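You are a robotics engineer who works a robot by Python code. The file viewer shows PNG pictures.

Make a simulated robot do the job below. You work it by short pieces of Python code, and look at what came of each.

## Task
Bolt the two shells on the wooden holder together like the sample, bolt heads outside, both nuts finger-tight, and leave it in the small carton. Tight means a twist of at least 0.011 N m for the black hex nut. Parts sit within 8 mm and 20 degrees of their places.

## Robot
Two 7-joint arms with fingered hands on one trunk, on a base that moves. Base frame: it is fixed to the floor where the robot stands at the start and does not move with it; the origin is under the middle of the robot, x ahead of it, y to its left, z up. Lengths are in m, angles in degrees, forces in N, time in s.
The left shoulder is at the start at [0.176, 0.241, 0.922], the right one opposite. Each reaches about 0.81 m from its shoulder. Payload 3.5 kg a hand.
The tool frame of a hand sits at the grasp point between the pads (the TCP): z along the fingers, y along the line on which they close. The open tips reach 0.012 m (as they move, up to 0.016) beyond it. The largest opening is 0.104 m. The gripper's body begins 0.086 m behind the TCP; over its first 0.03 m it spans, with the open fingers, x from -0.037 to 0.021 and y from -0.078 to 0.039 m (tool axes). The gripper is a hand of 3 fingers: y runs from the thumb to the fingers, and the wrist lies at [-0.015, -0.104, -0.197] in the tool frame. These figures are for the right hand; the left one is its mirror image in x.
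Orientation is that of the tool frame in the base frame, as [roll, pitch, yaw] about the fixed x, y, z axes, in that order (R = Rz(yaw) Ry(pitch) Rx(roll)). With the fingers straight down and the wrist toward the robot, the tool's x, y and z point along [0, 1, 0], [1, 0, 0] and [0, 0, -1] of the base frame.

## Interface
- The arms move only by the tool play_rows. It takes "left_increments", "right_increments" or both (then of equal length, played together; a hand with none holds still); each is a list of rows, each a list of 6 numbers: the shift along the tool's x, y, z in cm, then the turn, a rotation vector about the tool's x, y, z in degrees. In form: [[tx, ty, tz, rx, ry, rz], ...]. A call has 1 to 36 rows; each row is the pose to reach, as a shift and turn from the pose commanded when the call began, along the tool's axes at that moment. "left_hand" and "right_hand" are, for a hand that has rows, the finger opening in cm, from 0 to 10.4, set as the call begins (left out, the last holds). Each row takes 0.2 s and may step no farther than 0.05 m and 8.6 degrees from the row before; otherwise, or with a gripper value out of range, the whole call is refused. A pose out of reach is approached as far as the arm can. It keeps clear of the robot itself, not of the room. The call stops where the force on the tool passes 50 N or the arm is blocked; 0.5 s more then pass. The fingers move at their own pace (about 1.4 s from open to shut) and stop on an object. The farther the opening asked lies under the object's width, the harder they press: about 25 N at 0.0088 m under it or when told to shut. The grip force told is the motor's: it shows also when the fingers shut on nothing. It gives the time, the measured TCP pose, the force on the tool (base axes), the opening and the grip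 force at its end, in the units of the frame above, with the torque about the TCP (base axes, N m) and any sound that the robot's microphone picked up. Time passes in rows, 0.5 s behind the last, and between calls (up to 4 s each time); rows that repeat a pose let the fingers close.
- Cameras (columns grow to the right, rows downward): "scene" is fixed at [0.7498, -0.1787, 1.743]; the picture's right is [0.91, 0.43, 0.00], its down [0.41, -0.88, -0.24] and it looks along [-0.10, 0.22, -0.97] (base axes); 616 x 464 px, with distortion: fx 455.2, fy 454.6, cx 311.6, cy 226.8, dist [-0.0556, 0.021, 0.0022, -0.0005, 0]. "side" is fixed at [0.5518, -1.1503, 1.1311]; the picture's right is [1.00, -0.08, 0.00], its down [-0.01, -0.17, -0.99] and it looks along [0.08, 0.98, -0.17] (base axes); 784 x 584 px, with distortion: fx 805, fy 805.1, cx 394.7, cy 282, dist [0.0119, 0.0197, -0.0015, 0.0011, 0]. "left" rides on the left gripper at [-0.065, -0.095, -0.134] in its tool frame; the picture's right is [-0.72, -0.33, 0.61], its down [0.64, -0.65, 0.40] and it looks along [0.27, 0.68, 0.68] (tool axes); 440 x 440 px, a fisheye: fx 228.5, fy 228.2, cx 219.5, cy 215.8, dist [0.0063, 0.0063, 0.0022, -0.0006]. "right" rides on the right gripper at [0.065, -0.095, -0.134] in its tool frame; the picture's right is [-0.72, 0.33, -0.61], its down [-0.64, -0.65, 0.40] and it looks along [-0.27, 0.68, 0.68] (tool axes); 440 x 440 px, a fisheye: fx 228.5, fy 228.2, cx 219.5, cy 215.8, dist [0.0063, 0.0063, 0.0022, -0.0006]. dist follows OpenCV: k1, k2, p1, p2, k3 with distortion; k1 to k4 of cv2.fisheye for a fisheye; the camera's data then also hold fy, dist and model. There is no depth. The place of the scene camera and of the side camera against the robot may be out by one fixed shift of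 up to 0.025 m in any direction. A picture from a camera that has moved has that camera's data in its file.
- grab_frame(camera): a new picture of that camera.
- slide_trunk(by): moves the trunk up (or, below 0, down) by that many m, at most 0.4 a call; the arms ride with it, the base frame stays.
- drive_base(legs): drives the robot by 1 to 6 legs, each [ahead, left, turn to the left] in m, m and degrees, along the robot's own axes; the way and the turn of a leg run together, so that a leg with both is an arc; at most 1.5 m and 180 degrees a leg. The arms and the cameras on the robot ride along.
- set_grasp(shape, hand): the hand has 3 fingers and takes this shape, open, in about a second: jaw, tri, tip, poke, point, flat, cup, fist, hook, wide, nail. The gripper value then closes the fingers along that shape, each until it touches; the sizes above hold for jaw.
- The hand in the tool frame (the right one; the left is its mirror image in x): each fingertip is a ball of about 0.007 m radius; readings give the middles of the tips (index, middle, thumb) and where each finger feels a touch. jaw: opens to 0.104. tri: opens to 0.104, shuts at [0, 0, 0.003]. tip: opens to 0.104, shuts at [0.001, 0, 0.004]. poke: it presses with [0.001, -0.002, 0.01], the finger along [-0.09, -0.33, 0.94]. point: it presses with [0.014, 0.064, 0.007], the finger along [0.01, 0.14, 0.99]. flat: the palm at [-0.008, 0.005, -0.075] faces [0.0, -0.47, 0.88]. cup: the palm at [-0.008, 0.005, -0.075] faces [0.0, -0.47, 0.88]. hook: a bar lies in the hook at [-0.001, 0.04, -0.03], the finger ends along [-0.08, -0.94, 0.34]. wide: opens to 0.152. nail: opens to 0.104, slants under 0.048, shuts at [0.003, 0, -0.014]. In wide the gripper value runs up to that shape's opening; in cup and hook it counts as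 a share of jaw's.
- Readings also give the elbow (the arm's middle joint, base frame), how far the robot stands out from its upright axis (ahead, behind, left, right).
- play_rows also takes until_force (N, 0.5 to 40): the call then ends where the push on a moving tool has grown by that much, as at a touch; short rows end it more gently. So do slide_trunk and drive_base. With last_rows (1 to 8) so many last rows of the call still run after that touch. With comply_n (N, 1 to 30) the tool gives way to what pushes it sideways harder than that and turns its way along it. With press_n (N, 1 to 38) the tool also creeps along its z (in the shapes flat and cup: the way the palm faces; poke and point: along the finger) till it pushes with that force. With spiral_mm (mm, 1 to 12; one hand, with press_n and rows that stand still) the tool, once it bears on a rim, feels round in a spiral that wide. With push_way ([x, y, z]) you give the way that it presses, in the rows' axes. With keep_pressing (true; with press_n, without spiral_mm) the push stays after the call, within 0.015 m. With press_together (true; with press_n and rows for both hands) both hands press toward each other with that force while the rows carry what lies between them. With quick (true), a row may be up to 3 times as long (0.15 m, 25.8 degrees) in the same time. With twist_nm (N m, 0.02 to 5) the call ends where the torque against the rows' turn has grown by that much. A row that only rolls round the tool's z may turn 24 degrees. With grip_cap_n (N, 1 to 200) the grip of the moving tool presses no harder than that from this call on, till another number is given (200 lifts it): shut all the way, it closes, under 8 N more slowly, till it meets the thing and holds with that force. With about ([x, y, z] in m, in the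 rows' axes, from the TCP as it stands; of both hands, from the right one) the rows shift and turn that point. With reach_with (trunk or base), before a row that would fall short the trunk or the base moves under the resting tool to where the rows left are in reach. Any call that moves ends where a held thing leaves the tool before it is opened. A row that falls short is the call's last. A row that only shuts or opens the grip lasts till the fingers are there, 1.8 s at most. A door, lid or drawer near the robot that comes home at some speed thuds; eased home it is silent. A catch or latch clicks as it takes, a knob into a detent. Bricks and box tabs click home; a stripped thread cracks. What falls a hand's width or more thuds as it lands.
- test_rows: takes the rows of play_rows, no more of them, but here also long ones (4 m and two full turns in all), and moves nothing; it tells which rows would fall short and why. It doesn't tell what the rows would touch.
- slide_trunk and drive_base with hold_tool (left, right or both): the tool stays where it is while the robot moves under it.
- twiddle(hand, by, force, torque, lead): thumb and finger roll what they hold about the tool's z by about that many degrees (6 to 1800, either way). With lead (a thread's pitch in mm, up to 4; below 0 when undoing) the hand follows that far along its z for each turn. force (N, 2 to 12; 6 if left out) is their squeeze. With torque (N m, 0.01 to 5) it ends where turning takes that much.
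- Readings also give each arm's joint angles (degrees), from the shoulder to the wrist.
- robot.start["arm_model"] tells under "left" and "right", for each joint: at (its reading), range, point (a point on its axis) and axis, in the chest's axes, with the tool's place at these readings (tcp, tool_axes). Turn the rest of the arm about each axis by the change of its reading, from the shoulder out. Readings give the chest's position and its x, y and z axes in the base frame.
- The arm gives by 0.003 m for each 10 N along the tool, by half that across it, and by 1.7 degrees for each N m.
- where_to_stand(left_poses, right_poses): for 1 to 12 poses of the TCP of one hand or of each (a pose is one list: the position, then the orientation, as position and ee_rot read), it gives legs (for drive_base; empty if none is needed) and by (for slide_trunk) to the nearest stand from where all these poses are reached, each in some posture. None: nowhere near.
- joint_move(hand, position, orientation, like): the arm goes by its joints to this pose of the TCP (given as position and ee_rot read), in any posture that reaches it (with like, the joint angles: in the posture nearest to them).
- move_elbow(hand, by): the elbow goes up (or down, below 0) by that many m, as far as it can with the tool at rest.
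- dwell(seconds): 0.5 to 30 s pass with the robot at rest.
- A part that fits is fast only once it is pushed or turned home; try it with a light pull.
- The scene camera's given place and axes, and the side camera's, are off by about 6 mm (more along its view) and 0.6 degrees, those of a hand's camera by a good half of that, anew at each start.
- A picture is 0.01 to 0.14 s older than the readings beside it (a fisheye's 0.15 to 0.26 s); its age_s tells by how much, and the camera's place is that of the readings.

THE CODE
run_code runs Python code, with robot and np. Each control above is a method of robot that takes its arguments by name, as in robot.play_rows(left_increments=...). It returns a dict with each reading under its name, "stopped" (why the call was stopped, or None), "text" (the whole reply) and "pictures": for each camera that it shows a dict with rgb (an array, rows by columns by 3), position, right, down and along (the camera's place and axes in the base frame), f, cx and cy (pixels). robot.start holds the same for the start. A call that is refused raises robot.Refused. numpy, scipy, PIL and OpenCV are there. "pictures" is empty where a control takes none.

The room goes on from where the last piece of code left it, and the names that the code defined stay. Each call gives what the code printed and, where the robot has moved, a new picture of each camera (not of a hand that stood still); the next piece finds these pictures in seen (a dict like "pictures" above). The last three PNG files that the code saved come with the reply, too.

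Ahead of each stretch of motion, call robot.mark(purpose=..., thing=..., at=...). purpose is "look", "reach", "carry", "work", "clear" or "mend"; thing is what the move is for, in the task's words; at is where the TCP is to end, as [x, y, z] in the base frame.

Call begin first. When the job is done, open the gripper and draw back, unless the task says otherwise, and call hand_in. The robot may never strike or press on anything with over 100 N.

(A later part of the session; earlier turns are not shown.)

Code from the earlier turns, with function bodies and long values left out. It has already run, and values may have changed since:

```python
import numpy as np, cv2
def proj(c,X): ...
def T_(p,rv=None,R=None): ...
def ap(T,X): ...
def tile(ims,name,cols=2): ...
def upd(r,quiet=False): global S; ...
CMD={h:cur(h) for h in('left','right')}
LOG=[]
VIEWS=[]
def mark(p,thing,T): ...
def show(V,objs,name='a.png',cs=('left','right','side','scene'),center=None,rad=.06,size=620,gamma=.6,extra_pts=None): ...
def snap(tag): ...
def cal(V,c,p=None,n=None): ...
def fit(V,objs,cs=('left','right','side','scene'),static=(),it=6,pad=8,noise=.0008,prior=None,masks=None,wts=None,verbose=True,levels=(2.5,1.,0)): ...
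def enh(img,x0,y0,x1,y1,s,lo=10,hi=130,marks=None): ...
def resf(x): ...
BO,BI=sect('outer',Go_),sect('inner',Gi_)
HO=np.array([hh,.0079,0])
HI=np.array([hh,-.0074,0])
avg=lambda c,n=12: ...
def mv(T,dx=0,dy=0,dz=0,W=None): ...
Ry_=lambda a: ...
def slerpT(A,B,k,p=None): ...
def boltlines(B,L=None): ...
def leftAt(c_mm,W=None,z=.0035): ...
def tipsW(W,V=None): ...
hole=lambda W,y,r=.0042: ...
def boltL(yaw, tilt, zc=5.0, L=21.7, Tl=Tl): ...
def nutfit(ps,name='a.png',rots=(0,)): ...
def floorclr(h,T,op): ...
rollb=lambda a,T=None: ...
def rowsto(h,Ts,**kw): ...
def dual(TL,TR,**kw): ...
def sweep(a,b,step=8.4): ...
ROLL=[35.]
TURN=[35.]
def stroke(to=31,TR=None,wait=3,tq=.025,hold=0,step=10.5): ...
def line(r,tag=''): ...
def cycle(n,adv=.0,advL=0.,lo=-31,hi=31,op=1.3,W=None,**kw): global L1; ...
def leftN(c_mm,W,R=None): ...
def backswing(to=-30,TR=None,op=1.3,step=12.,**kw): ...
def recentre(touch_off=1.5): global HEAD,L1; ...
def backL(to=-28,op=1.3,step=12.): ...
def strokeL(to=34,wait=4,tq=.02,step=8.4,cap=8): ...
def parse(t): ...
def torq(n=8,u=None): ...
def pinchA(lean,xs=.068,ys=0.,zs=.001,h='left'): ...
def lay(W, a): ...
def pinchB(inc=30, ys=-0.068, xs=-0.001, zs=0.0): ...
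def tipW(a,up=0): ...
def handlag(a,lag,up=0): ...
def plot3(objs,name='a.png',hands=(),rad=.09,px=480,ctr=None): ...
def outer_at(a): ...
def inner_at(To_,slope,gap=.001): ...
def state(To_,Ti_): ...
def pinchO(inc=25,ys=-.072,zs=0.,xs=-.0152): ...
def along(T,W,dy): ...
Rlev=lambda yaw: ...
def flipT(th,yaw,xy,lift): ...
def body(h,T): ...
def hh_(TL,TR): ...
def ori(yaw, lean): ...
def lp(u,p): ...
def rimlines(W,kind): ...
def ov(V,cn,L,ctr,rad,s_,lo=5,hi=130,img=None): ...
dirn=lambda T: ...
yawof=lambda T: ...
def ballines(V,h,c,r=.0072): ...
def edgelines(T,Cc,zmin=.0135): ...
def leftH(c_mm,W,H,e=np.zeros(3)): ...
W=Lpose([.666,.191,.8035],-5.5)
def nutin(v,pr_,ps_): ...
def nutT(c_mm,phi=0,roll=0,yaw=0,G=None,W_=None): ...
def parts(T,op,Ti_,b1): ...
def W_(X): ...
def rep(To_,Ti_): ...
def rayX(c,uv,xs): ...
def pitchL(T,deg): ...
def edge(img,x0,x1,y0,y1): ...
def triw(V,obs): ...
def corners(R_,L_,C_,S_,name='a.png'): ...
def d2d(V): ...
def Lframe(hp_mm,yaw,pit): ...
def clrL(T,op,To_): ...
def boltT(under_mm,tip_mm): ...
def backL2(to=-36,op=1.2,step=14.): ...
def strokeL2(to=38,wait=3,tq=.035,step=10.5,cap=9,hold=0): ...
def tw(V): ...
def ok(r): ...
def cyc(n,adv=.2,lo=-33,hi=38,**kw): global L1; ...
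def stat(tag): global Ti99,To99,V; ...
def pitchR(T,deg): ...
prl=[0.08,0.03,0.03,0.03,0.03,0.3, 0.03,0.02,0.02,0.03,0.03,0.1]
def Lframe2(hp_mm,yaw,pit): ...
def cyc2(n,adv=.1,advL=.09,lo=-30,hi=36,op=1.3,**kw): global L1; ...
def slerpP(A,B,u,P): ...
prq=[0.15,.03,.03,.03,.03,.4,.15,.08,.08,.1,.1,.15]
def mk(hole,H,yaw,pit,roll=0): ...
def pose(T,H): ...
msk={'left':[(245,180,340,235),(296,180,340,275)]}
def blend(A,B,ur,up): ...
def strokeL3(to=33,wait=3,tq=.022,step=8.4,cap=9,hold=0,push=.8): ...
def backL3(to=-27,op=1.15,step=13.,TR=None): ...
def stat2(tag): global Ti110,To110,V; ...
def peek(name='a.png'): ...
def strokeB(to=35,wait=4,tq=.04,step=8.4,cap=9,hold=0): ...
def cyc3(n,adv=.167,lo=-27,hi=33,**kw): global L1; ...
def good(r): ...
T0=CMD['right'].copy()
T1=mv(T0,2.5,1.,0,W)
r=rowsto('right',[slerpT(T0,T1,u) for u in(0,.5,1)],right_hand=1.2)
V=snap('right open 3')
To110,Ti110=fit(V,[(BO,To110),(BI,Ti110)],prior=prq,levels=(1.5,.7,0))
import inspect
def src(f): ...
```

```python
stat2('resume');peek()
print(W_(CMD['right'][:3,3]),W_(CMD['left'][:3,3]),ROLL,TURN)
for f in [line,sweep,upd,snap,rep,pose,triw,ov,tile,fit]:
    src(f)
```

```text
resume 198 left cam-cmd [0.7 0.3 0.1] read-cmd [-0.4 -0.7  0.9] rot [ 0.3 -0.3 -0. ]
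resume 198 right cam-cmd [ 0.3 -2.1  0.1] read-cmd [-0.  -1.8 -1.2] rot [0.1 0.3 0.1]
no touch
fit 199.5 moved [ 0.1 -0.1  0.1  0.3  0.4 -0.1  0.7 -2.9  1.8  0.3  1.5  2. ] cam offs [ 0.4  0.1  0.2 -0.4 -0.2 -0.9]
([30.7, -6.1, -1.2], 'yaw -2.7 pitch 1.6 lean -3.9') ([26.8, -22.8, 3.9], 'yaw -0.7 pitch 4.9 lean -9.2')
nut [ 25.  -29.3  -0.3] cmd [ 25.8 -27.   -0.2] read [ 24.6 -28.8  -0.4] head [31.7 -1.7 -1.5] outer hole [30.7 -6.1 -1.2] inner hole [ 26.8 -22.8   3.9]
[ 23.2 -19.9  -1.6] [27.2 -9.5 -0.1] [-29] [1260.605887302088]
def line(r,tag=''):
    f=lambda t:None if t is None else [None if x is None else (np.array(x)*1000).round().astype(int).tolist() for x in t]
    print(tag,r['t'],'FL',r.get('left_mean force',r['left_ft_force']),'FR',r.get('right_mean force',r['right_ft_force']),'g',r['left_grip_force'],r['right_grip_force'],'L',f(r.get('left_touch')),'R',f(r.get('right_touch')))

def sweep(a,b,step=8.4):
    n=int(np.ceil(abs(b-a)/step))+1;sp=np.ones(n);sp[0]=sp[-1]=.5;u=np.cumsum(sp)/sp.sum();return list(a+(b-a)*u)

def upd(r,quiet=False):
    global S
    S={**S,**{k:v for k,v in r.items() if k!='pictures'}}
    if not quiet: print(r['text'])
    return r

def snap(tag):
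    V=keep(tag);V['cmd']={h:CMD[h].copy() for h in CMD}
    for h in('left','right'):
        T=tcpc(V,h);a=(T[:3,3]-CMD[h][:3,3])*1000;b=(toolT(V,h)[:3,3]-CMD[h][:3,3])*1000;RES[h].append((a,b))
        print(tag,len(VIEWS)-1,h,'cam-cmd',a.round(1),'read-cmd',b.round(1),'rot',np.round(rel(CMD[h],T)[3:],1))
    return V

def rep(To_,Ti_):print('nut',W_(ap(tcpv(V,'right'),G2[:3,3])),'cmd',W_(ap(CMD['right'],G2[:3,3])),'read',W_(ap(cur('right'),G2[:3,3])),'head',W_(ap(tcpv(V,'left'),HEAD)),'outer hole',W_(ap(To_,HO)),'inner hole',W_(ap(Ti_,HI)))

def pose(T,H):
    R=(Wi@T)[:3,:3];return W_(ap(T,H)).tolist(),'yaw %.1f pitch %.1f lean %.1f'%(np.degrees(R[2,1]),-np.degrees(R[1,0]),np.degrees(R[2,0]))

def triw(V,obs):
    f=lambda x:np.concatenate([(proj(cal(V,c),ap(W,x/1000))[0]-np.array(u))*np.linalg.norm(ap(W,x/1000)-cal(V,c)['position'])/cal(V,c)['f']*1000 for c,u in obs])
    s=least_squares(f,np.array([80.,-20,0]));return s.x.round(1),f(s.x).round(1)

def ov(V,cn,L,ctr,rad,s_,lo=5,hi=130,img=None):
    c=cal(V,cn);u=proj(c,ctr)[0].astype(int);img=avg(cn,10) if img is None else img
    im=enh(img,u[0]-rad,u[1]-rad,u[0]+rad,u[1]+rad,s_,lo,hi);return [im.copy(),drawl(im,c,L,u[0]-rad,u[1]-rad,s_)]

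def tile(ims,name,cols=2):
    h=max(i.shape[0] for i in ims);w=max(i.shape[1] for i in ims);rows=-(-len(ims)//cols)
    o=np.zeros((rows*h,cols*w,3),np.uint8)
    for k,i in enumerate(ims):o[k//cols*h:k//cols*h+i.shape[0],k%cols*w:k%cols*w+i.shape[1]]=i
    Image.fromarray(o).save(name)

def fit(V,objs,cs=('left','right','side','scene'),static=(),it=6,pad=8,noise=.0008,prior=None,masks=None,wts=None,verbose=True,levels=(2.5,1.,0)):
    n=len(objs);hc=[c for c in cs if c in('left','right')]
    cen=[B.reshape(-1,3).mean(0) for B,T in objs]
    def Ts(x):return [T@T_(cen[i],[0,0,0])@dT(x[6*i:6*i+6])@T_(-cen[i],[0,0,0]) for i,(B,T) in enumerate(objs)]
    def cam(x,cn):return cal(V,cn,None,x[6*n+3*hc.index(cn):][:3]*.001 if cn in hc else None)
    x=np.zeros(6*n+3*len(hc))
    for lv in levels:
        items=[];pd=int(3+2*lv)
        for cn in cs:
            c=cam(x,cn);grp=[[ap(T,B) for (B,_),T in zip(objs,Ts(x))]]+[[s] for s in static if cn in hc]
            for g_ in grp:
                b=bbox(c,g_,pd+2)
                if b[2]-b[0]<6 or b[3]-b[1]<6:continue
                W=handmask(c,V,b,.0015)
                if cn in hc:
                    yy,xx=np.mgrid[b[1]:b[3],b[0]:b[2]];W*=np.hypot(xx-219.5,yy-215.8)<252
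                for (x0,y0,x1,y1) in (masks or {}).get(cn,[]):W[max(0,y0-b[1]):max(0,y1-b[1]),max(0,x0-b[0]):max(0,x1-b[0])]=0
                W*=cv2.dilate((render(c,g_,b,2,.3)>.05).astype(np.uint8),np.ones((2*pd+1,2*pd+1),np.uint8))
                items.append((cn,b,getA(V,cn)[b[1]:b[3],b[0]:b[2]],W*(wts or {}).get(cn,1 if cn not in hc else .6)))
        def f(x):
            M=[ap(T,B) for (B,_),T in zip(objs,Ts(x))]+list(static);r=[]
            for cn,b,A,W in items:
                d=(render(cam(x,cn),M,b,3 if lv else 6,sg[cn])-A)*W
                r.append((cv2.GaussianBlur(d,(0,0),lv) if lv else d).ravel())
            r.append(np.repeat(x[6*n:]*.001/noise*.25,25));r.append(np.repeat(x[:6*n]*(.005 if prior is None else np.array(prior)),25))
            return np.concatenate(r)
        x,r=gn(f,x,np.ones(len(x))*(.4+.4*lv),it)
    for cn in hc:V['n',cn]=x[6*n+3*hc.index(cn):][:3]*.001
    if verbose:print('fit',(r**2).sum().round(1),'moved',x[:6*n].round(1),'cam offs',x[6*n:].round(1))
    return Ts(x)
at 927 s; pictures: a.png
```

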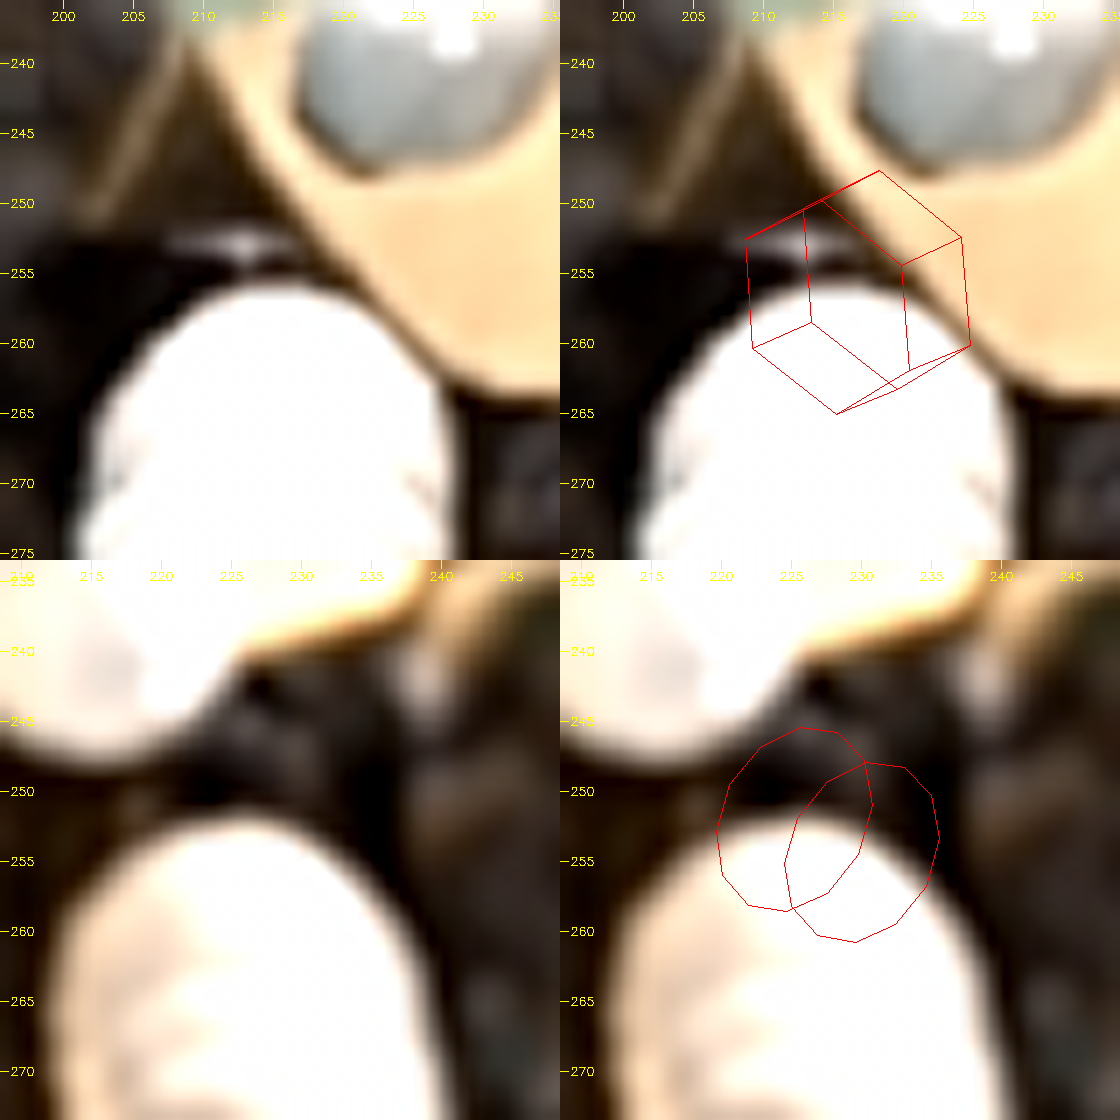

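```python
ims=[enh(avg('left',8),120,140,330,350,3,0,200),enh(avg('right',8),110,140,320,350,3,0,200)]
tile(ims,'b.png',2)
sc=avg('scene',6);sd=avg('side',6)
u=proj(cal(V,'scene'),ap(W,np.array([.03,-.02,0])))[0].astype(int);v=proj(cal(V,'side'),ap(W,np.array([.03,-.02,0])))[0].astype(int)
tile([enh(sc,u[0]-60,u[1]-60,u[0]+60,u[1]+60,5,0,255),enh(sd,v[0]-60,v[1]-60,v[0]+60,v[1]+60,5,0,255)],'c.png',2)
print(LOG[-1])
for t in LOG[-8:-1]:print(t[:300].replace('\n',' '));print()
```

```text
t: 927.0
left_position: [0.6648, 0.1808, 0.8316]
left_ee_rot: [-93.0, 60.9, 172.4]
left_ft_force: [-0.5, 0.4, -1.2]
left_ft_torque: [-0.04, -0.01, 0.01]
left_opening: 0.0113
left_grip_force: 0.0
left_shape: nail
left_fingertips: [[-0.0029, 0.0121, -0.0142], [0.0091, -0.0033, -0.0585], [-0.0024, -0.0142, -0.0149]]
left_touch: [-, -, [-0.0083, -0.0149, -0.0082]]
left_joint angles: [23.0, 59.8, -56.8, 115.3, 124.8, 2.5, 32.1]
left_elbow: [0.4531, 0.6082, 0.9835]
right_position: [0.6657, 0.1692, 0.8255]
right_ee_rot: [-179.9, -79.0, 84.4]
right_ft_force: [-0.8, 0.2, -0.8]
right_ft_torque: [0.0, -0.03, 0.02]
right_opening: 0.0123
right_grip_force: 0.1
right_shape: nail
right_fingertips: [[0.003, 0.0135, -0.0131], [-0.0089, -0.0026, -0.0471], [0.0033, -0.0153, -0.0154]]
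right_joint angles: [32.8, 23.8, -64.3, 97.9, 13.9, -6.2, 100.4]
right_elbow: [0.3536, -0.2165, 0.8894]
right joints allow a turn about the tool's z of: [190.0, -110.0]
trunk travel left (down, up): [-0.245, 0.509]
robot x, y, heading: [0.2153, 0.16, -11.8]
stands out: [0.494, 0.24, 0.563, 0.409]
chest position: [0.2832, 0.1455, 1.1512]
chest axes: [[0.9633, -0.2026, -0.176], [0.2059, 0.9786, 0.0], [0.1723, -0.0362, 0.9844]]
t: 907.7 left_position: [0.6653, 0.1825, 0.8296] left_ee_rot: [-93.6, 60.8, 171.9] left_ft_force: [0.5, -0.1, 0.2] left_ft_torque: [0.02, -0.02, 0.0] left_opening: 0.0123 left_grip_force: 0.1 left_shape: nail left_fingertips: [[-0.0027, 0.0128, -0.0138], [0.0088, -0.0043, -0.047], [-0.0031, -0.0137,

t: 911.0 left_position: [0.6683, 0.1834, 0.8305] left_ee_rot: [92.1, 54.8, -2.0] left_ft_force: [-1.0, 3.0, 0.5] left_ft_torque: [0.0, 0.01, 0.0] left_opening: 0.005 left_grip_force: 9.0 left_shape: nail left_fingertips: [[-0.0041, 0.008, -0.0144], [0.0089, -0.0017, -0.0596], [-0.0035, -0.0117, -0.0

t: 913.5 left_position: [0.6651, 0.1816, 0.8309] left_ee_rot: [-93.1, 60.7, 172.4] left_ft_force: [-0.8, 1.3, -0.8] left_ft_torque: [-0.03, -0.03, 0.04] left_opening: 0.0118 left_grip_force: 0.1 left_shape: nail left_fingertips: [[-0.003, 0.0111, -0.0141], [0.0089, -0.0017, -0.0596], [-0.0032, -0.01

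t: 916.8 left_position: [0.6678, 0.1816, 0.8306] left_ee_rot: [92.5, 55.0, -1.7] left_ft_force: [-0.4, 3.0, 1.2] left_ft_torque: [0.01, 0.03, -0.01] left_opening: 0.0037 left_grip_force: 9.1 left_shape: nail left_fingertips: [[-0.0041, 0.007, -0.0138], [0.0087, -0.0029, -0.0582], [-0.0033, -0.0127, 

t: 919.5 left_position: [0.6663, 0.1822, 0.8297] left_ee_rot: [-93.6, 60.9, 171.9] left_ft_force: [-0.5, 0.2, -1.5] left_ft_torque: [-0.03, 0.02, 0.01] left_opening: 0.0092 left_grip_force: 0.0 left_shape: nail left_fingertips: [[-0.0031, 0.0097, -0.0135], [0.0076, -0.0043, -0.059], [-0.0029, -0.013

t: 922.8 left_position: [0.6694, 0.1814, 0.8305] left_ee_rot: [92.2, 55.0, -1.7] left_ft_force: [0.4, 2.0, 0.0] left_ft_torque: [-0.06, 0.02, -0.02] left_opening: 0.0038 left_grip_force: 8.6 left_shape: nail left_fingertips: [[-0.0044, 0.0063, -0.0134], [0.0091, -0.0033, -0.0585], [-0.0031, -0.0123,

t: 925.3 left_position: [0.6647, 0.1812, 0.8314] left_ee_rot: [-92.9, 60.8, 172.5] left_ft_force: [0.8, -0.9, -0.7] left_ft_torque: [0.0, -0.02, 0.0] left_opening: 0.0109 left_grip_force: 0.0 left_shape: nail left_fingertips: [[-0.0029, 0.0121, -0.0142], [0.0091, -0.0033, -0.0585], [-0.0024, -0.0142
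at 927 s; pictures: b.png, c.png
```

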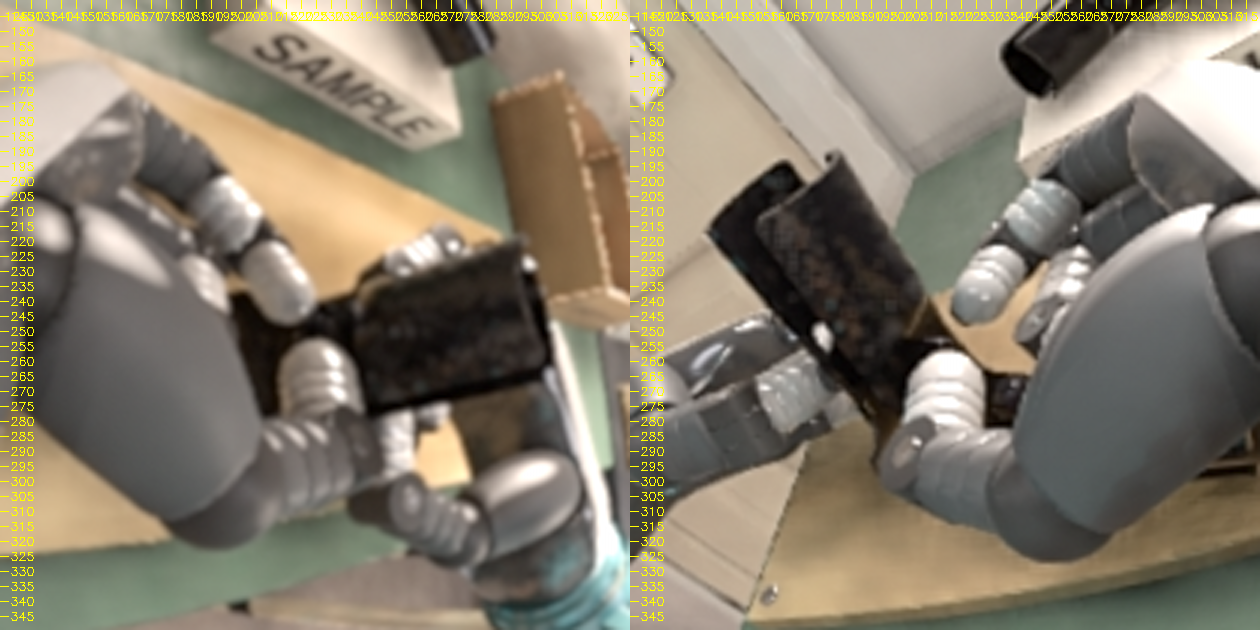

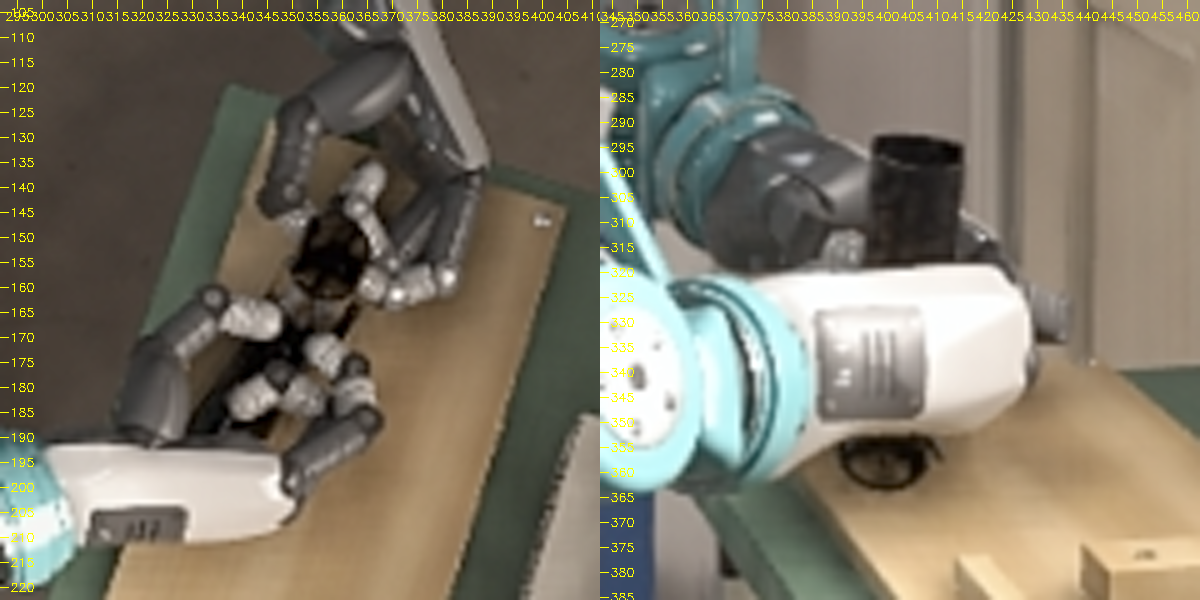

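```python
T=mv(CMD['right'],-0.8,1.8,0.3,W)
mark('work','nut',T)
r=rowsto('right',[slerpT(CMD['right'],T,.5),T])
r=strokeB()
stat2('r1');peek()
```

```text
t 927.6
  + left_touch : [None, None, [-0.0082, -0.0158, -0.008]]
  + right joints allow a turn about the tool's z of : [190.0, -110.0]
fwdB 35 931.1 FL [1.1, 2.9, 0.1] FR [-0.8, -2.4, -0.1] g 9.0 9.1 L [[-5, 4, -9], None, [-4, -6, -9]] R [[1, 3, -10], None, [0, -7, -9]]
    openings 0.0046 0.0052 turn 1325
r1 199 left cam-cmd [-1.  -0.3 -1.1] read-cmd [-0.7 -0.4  0.6] rot [-0.3 -0.3  0. ]
r1 199 right cam-cmd [-0.5 -0.3 -0. ] read-cmd [-0.1 -2.6  0.8] rot [0.1 0.2 0.1]
left touch mid in W [30.2 -1.5  0.8]
right touch mid in W [ 24.6 -27.5   0.8]
touch distance [ 3.7 -3.4 26.2]
fit 199.0 moved [-0.6 -1.1  0.3 -0.  -6.9 -0.  -1.1  2.8  0.   1.1 -6.3 -0.9] cam offs [ 0.4  0.7  0.9 -0.4 -0.3 -0.5]
([30.1, -7.0, 1.5], 'yaw -2.7 pitch 1.2 lean 4.0') ([26.3, -20.0, 5.0], 'yaw 0.4 pitch 6.0 lean -2.1')
nut [ 24.5 -25.9   0.9] cmd [ 25.  -25.2   0.1] read [ 25.8 -27.8  -0.1] head [29.9 -1.9  0.3] outer hole [30.1 -7.   1.5] inner hole [ 26.3 -20.    5. ]
at 931 s; pictures: scene, right, left, side, a.png
```

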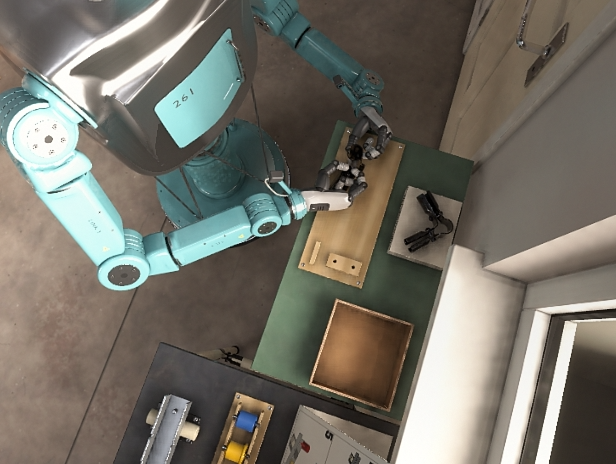

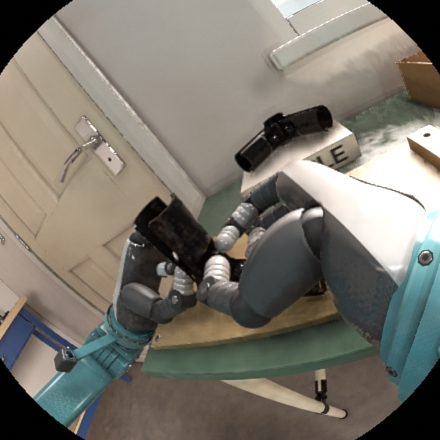

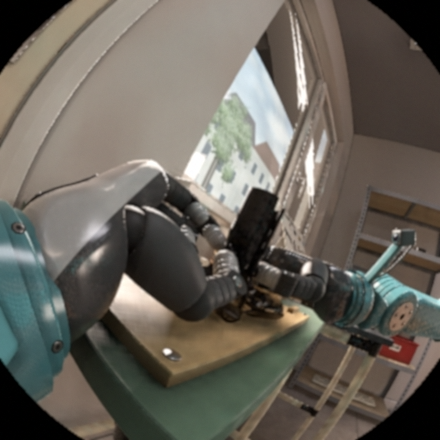

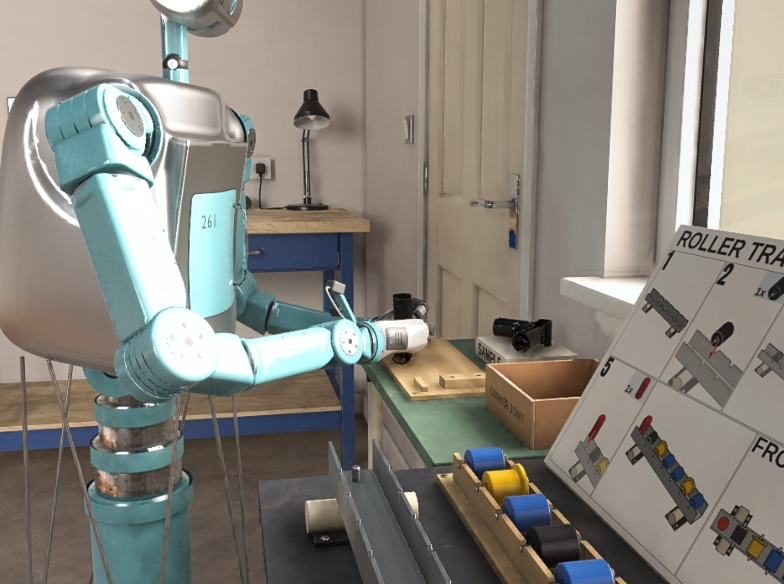

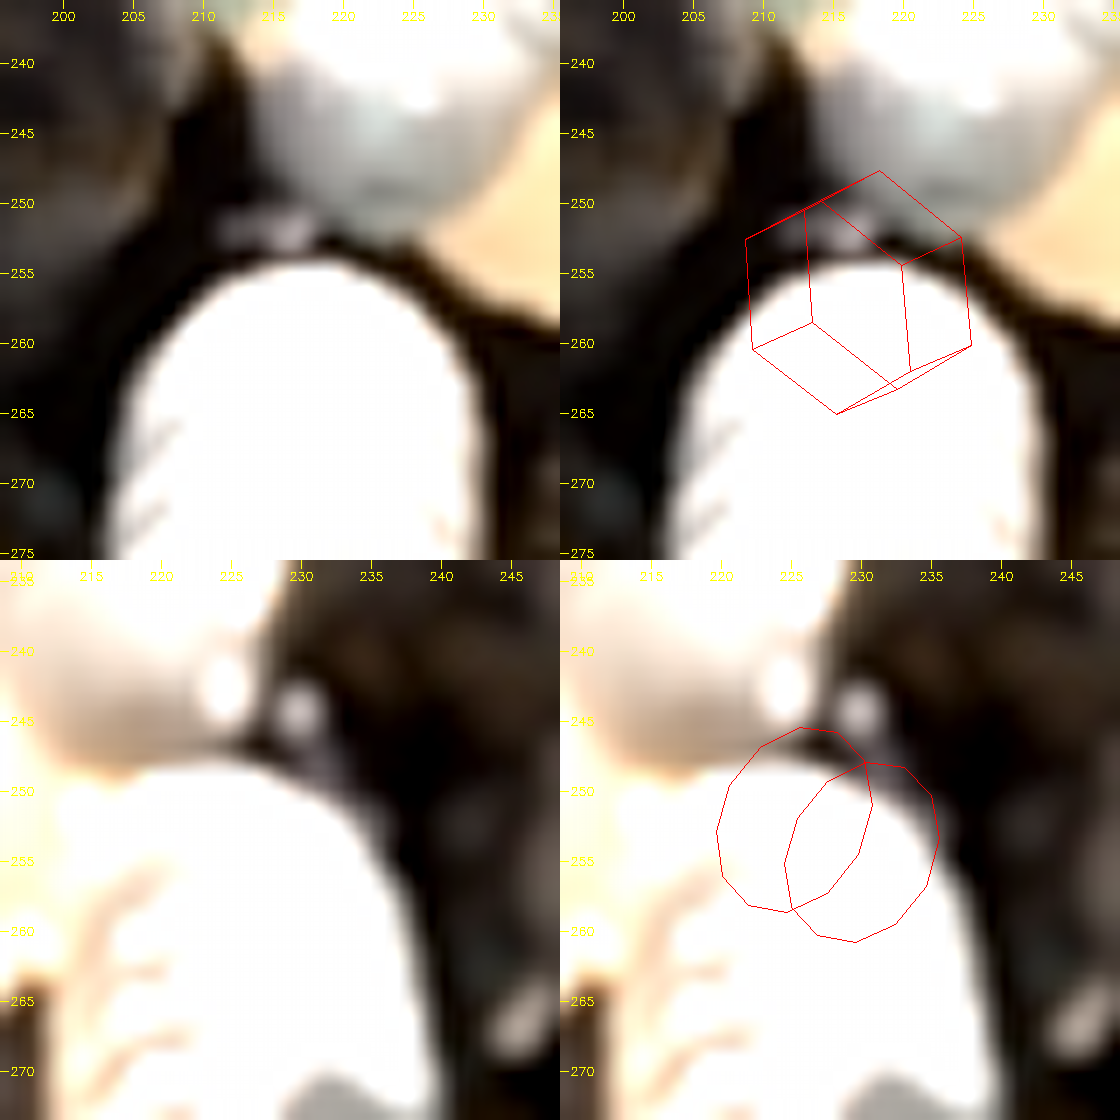

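```python
r=cyc3(4,adv=.08,lo=-29,hi=35,push=0,tq=.04)
stat2('r2');peek()
```

```text
back 933.7 FL [0.3, 0.0, -0.2] FR [1.4, -0.1, 0.4] g 0.1 9.3 L [None, None, [-8, -12, -9]] R [[3, 2, -9], None, [0, -7, -8]]
fwd 35 936.9 FL [0.5, 2.4, 0.6] FR [0.3, -1.5, 0.4] g 9.2 9.0 L [[-4, 5, -10], None, [-4, -6, -9]] R [[1, 4, -9], None, [0, -6, -8]]
    openings 0.0045 0.0056 turn 1389
back 939.4 FL [-0.2, -0.1, -0.2] FR [0.0, -0.8, 1.5] g 0.1 9.2 L [None, None, [-7, -13, -9]] R [[1, 4, -9], None, [0, -6, -8]]
fwd 35 942.7 FL [-0.5, 1.2, 1.2] FR [0.7, 0.2, 1.2] g 8.8 8.9 L [[-5, 4, -11], None, [-5, -6, -11]] R [[0, 4, -8], None, [0, -6, -8]]
    openings 0.0041 0.0051 turn 1453
back 945.3 FL [1.1, 0.8, 0.3] FR [1.1, -0.4, 1.1] g 0.0 9.1 L [None, None, [-7, -15, -9]] R [[-2, 3, -8], None, [-1, -7, -9]]
fwd 35 949.1 FL [0.4, 1.3, 0.1] FR [-1.1, -0.7, -1.4] g 8.8 9.2 L [[-7, 4, -8], None, [-8, -7, -9]] R [[5, 2, -10], None, [3, -8, -7]]
    openings 0.0046 0.0048 turn 1517
back 951.8 FL [-0.2, 0.1, -0.4] FR [0.2, -0.5, -0.4] g 0.2 6.4 L [None, None, [-9, -14, -10]] R None
right weak 0.0
r2 200 left cam-cmd [-0.4  1.6 -1.8] read-cmd [-1.5  0.7 -0. ] rot [-0.1 -0.3 -0.1]
r2 200 right cam-cmd [ 0.5 -0.5  1.4] read-cmd [-0.3 -2.   0.7] rot [0.1 0.1 0.2]
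right touch mid in W [ 29.2 -25.9   1.2]
no touch
fit 294.9 moved [ 0.6  2.6 -0.8  0.2  5.8 -0.2 -4.7  5.8  1.4 -1.7 -0.9 -0.4] cam offs [ 0.5  0.2 -0.1 -0.7 -0.5 -0.8]
([30.9, -4.7, -1.2], 'yaw -2.5 pitch 1.8 lean -2.6') ([22.4, -13.8, 6.2], 'yaw -1.5 pitch 6.4 lean -1.1')
nut [ 25.6 -26.2   0.2] cmd [ 25.  -25.2   0.1] read [ 25.7 -27.2   0.1] head [29.5 -0.8 -0.2] outer hole [30.9 -4.7 -1.2] inner hole [ 22.4 -13.8   6.2]
at 952 s; pictures: scene, right, left, side, a.png
```

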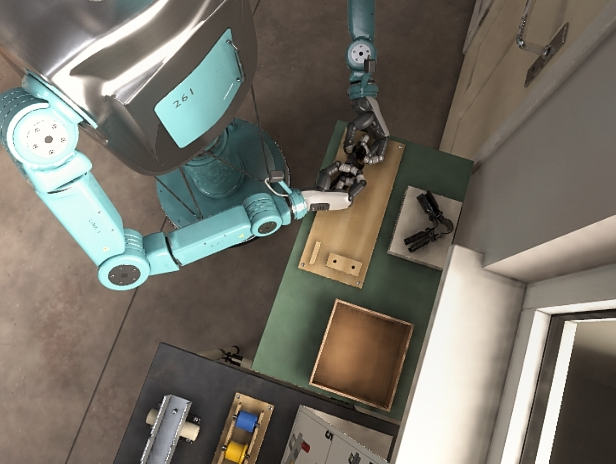

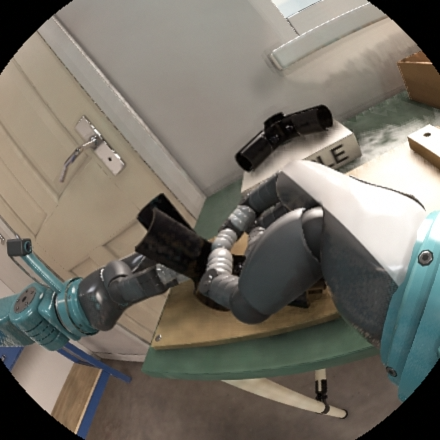

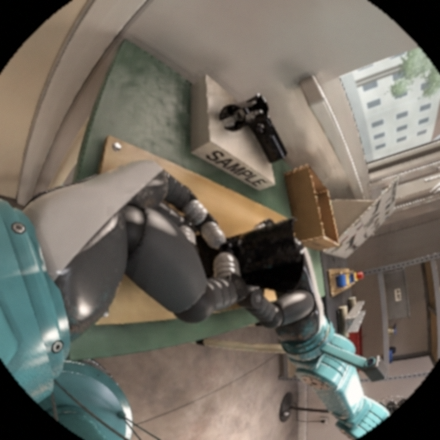

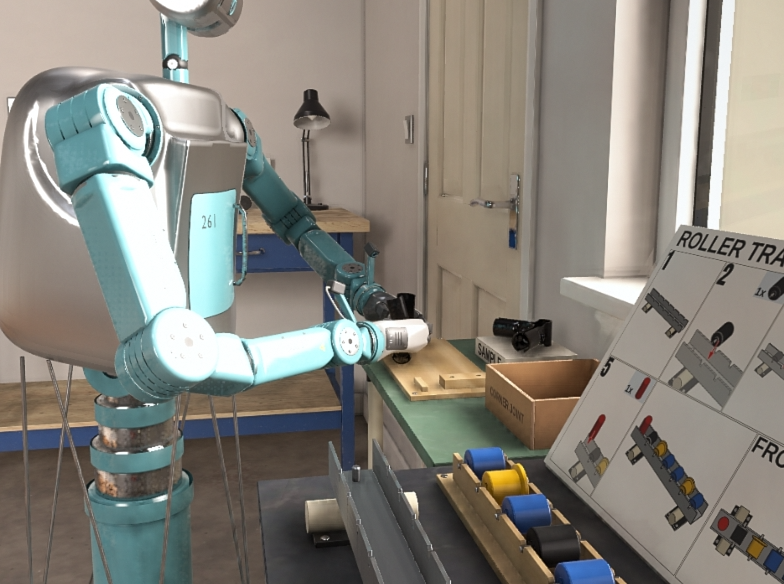

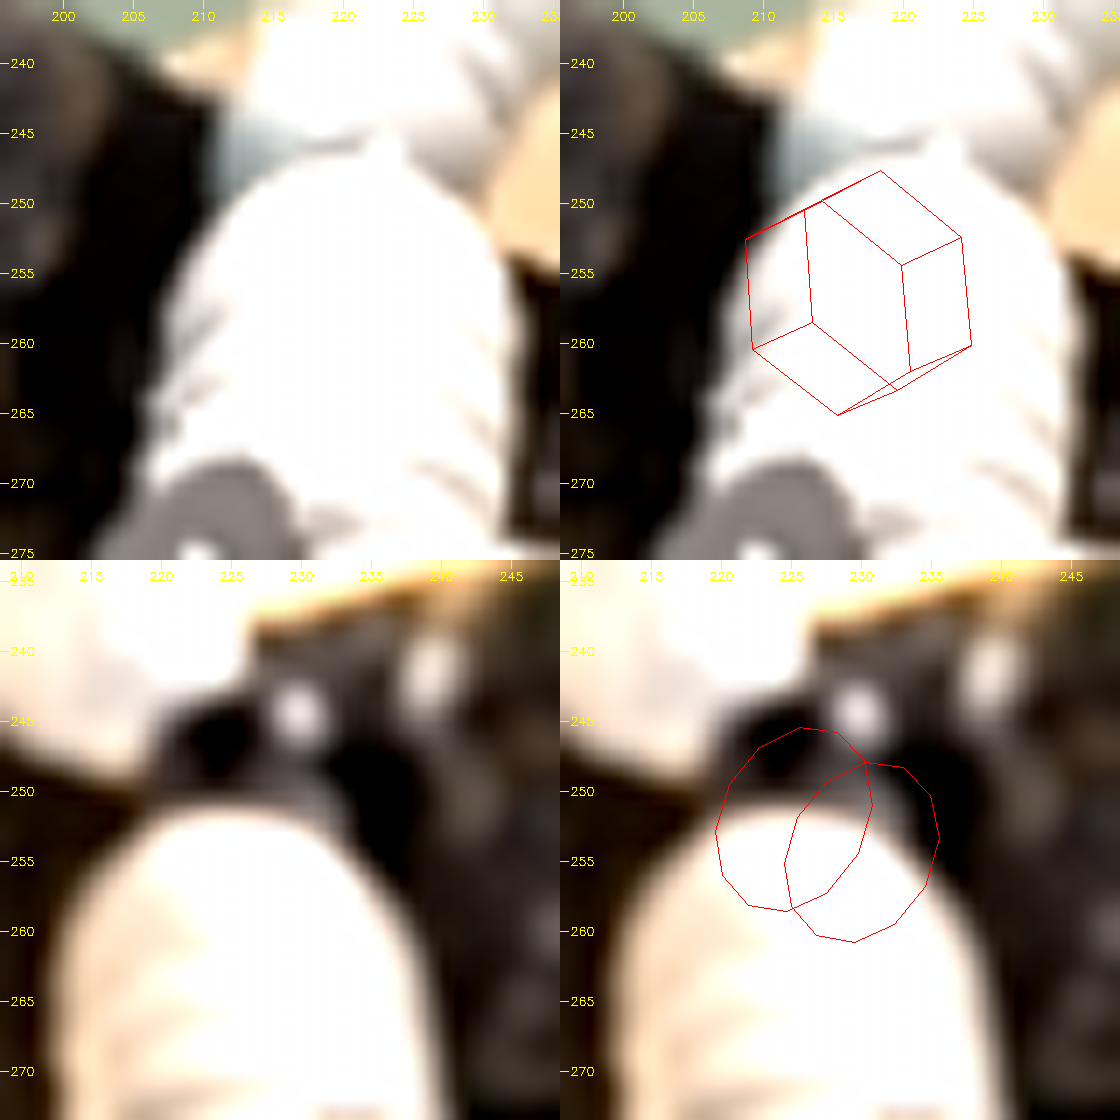

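```python
ims=[enh(avg('left',8),150,170,320,340,4,0,160),enh(avg('right',8),120,170,290,340,4,0,160)]
sc=avg('scene',8);sd=avg('side',8)
u=proj(cal(V,'scene'),ap(W,np.array([.03,-.02,0])))[0].astype(int);v=proj(cal(V,'side'),ap(W,np.array([.03,-.02,0])))[0].astype(int)
tile(ims+[enh(sc,u[0]-34,u[1]-34,u[0]+34,u[1]+34,10,0,160),enh(sd,v[0]-48,v[1]-58,v[0]+48,v[1]+38,7,0,200)],'c.png',2)
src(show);print(msk)
```

```text
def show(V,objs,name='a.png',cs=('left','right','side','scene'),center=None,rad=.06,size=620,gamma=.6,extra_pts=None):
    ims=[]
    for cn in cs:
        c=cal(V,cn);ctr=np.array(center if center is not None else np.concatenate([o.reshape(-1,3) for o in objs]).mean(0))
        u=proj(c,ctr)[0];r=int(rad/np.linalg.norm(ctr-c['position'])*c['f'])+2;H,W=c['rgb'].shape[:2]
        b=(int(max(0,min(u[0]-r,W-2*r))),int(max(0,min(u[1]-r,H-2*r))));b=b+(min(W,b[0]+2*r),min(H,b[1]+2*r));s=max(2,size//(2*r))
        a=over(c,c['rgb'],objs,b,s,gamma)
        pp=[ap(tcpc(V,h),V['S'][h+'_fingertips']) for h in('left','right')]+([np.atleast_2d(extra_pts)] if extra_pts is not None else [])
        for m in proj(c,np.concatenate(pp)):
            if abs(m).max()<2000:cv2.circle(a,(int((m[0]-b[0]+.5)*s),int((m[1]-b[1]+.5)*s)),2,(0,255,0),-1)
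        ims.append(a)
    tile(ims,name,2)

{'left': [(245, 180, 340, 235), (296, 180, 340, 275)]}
at 952 s; pictures: c.png
```

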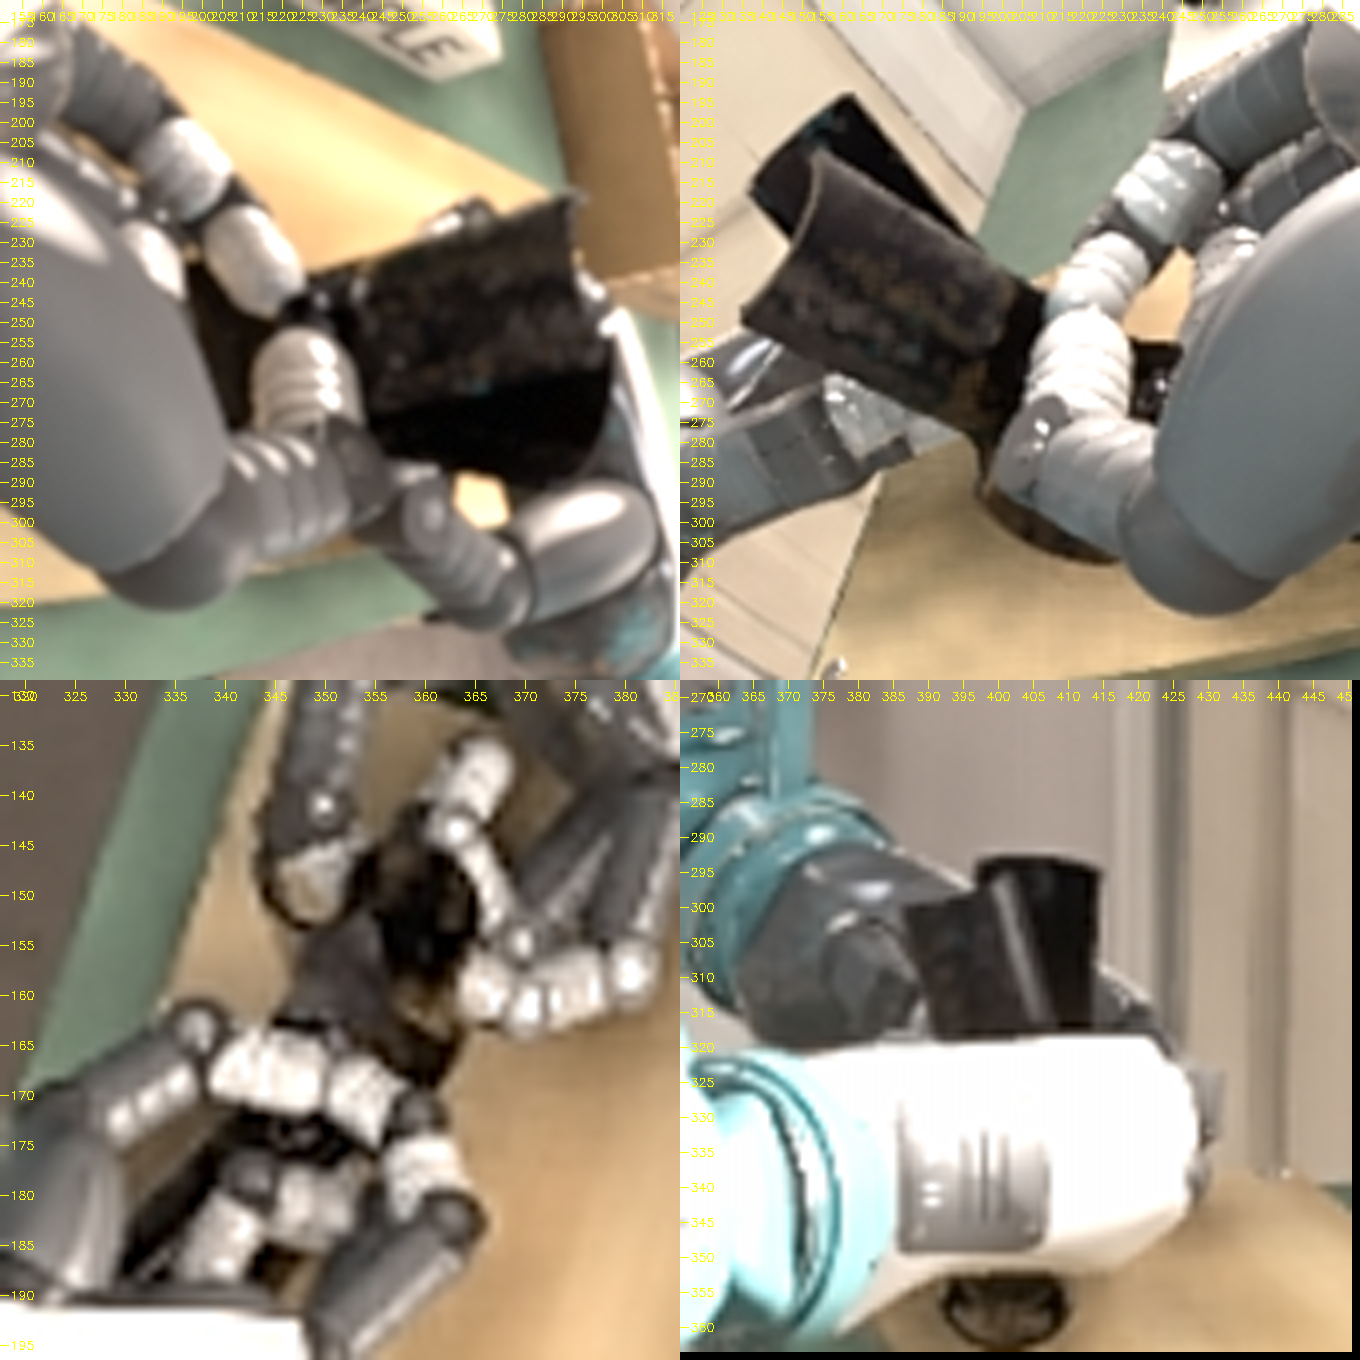

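```python
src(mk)
Tg=VIEWS[197].get('Ti') if hasattr(VIEWS[197],'get') else None
best=[]
for ln,hole in [(20,(24,-20,6)),(24,(24,-20,9)),(16,(26,-20,4))]:
    T0=mk(hole,HI,0,3)
    T0=T_(ap(W,np.array(hole)/1000),R=W[:3,:3]@Ry_(-ln)@W[:3,:3].T)@T_(-ap(W,np.array(hole)/1000),[0,0,0])@T0
    print('init',pose(T0,HI))
    a,b=fit(V,[(BO,To110),(BI,T0)],prior=prl,levels=(2.5,1.5,.7,0),masks=msk);print(pose(a,HO),pose(b,HI));best.append((a,b))
a,b=best[0]
show(V,[ap(a,BO),ap(b,BI)],'a.png',rad=.07,gamma=.7)
```

```text
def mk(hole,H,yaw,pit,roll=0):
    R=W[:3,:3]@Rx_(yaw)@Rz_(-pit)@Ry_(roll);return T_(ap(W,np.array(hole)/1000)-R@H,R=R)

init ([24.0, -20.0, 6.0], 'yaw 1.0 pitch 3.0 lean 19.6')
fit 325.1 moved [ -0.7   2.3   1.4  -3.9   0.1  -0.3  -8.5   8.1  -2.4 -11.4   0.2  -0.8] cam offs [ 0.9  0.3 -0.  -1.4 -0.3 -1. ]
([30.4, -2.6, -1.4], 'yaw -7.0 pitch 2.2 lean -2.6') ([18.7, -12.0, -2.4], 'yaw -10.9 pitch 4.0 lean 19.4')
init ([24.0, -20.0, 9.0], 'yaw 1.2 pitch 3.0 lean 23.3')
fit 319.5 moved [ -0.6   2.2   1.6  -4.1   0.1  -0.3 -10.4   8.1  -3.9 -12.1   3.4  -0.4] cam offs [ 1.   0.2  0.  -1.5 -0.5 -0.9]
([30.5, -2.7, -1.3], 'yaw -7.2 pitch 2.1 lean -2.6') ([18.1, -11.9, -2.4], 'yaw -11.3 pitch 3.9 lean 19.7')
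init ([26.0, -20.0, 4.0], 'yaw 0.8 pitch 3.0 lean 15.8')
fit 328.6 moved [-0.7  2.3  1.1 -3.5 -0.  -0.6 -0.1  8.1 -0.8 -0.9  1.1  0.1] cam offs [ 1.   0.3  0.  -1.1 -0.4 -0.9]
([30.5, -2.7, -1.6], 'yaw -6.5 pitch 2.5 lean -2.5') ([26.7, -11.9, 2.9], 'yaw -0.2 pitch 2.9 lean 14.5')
at 952 s; pictures: a.png
```

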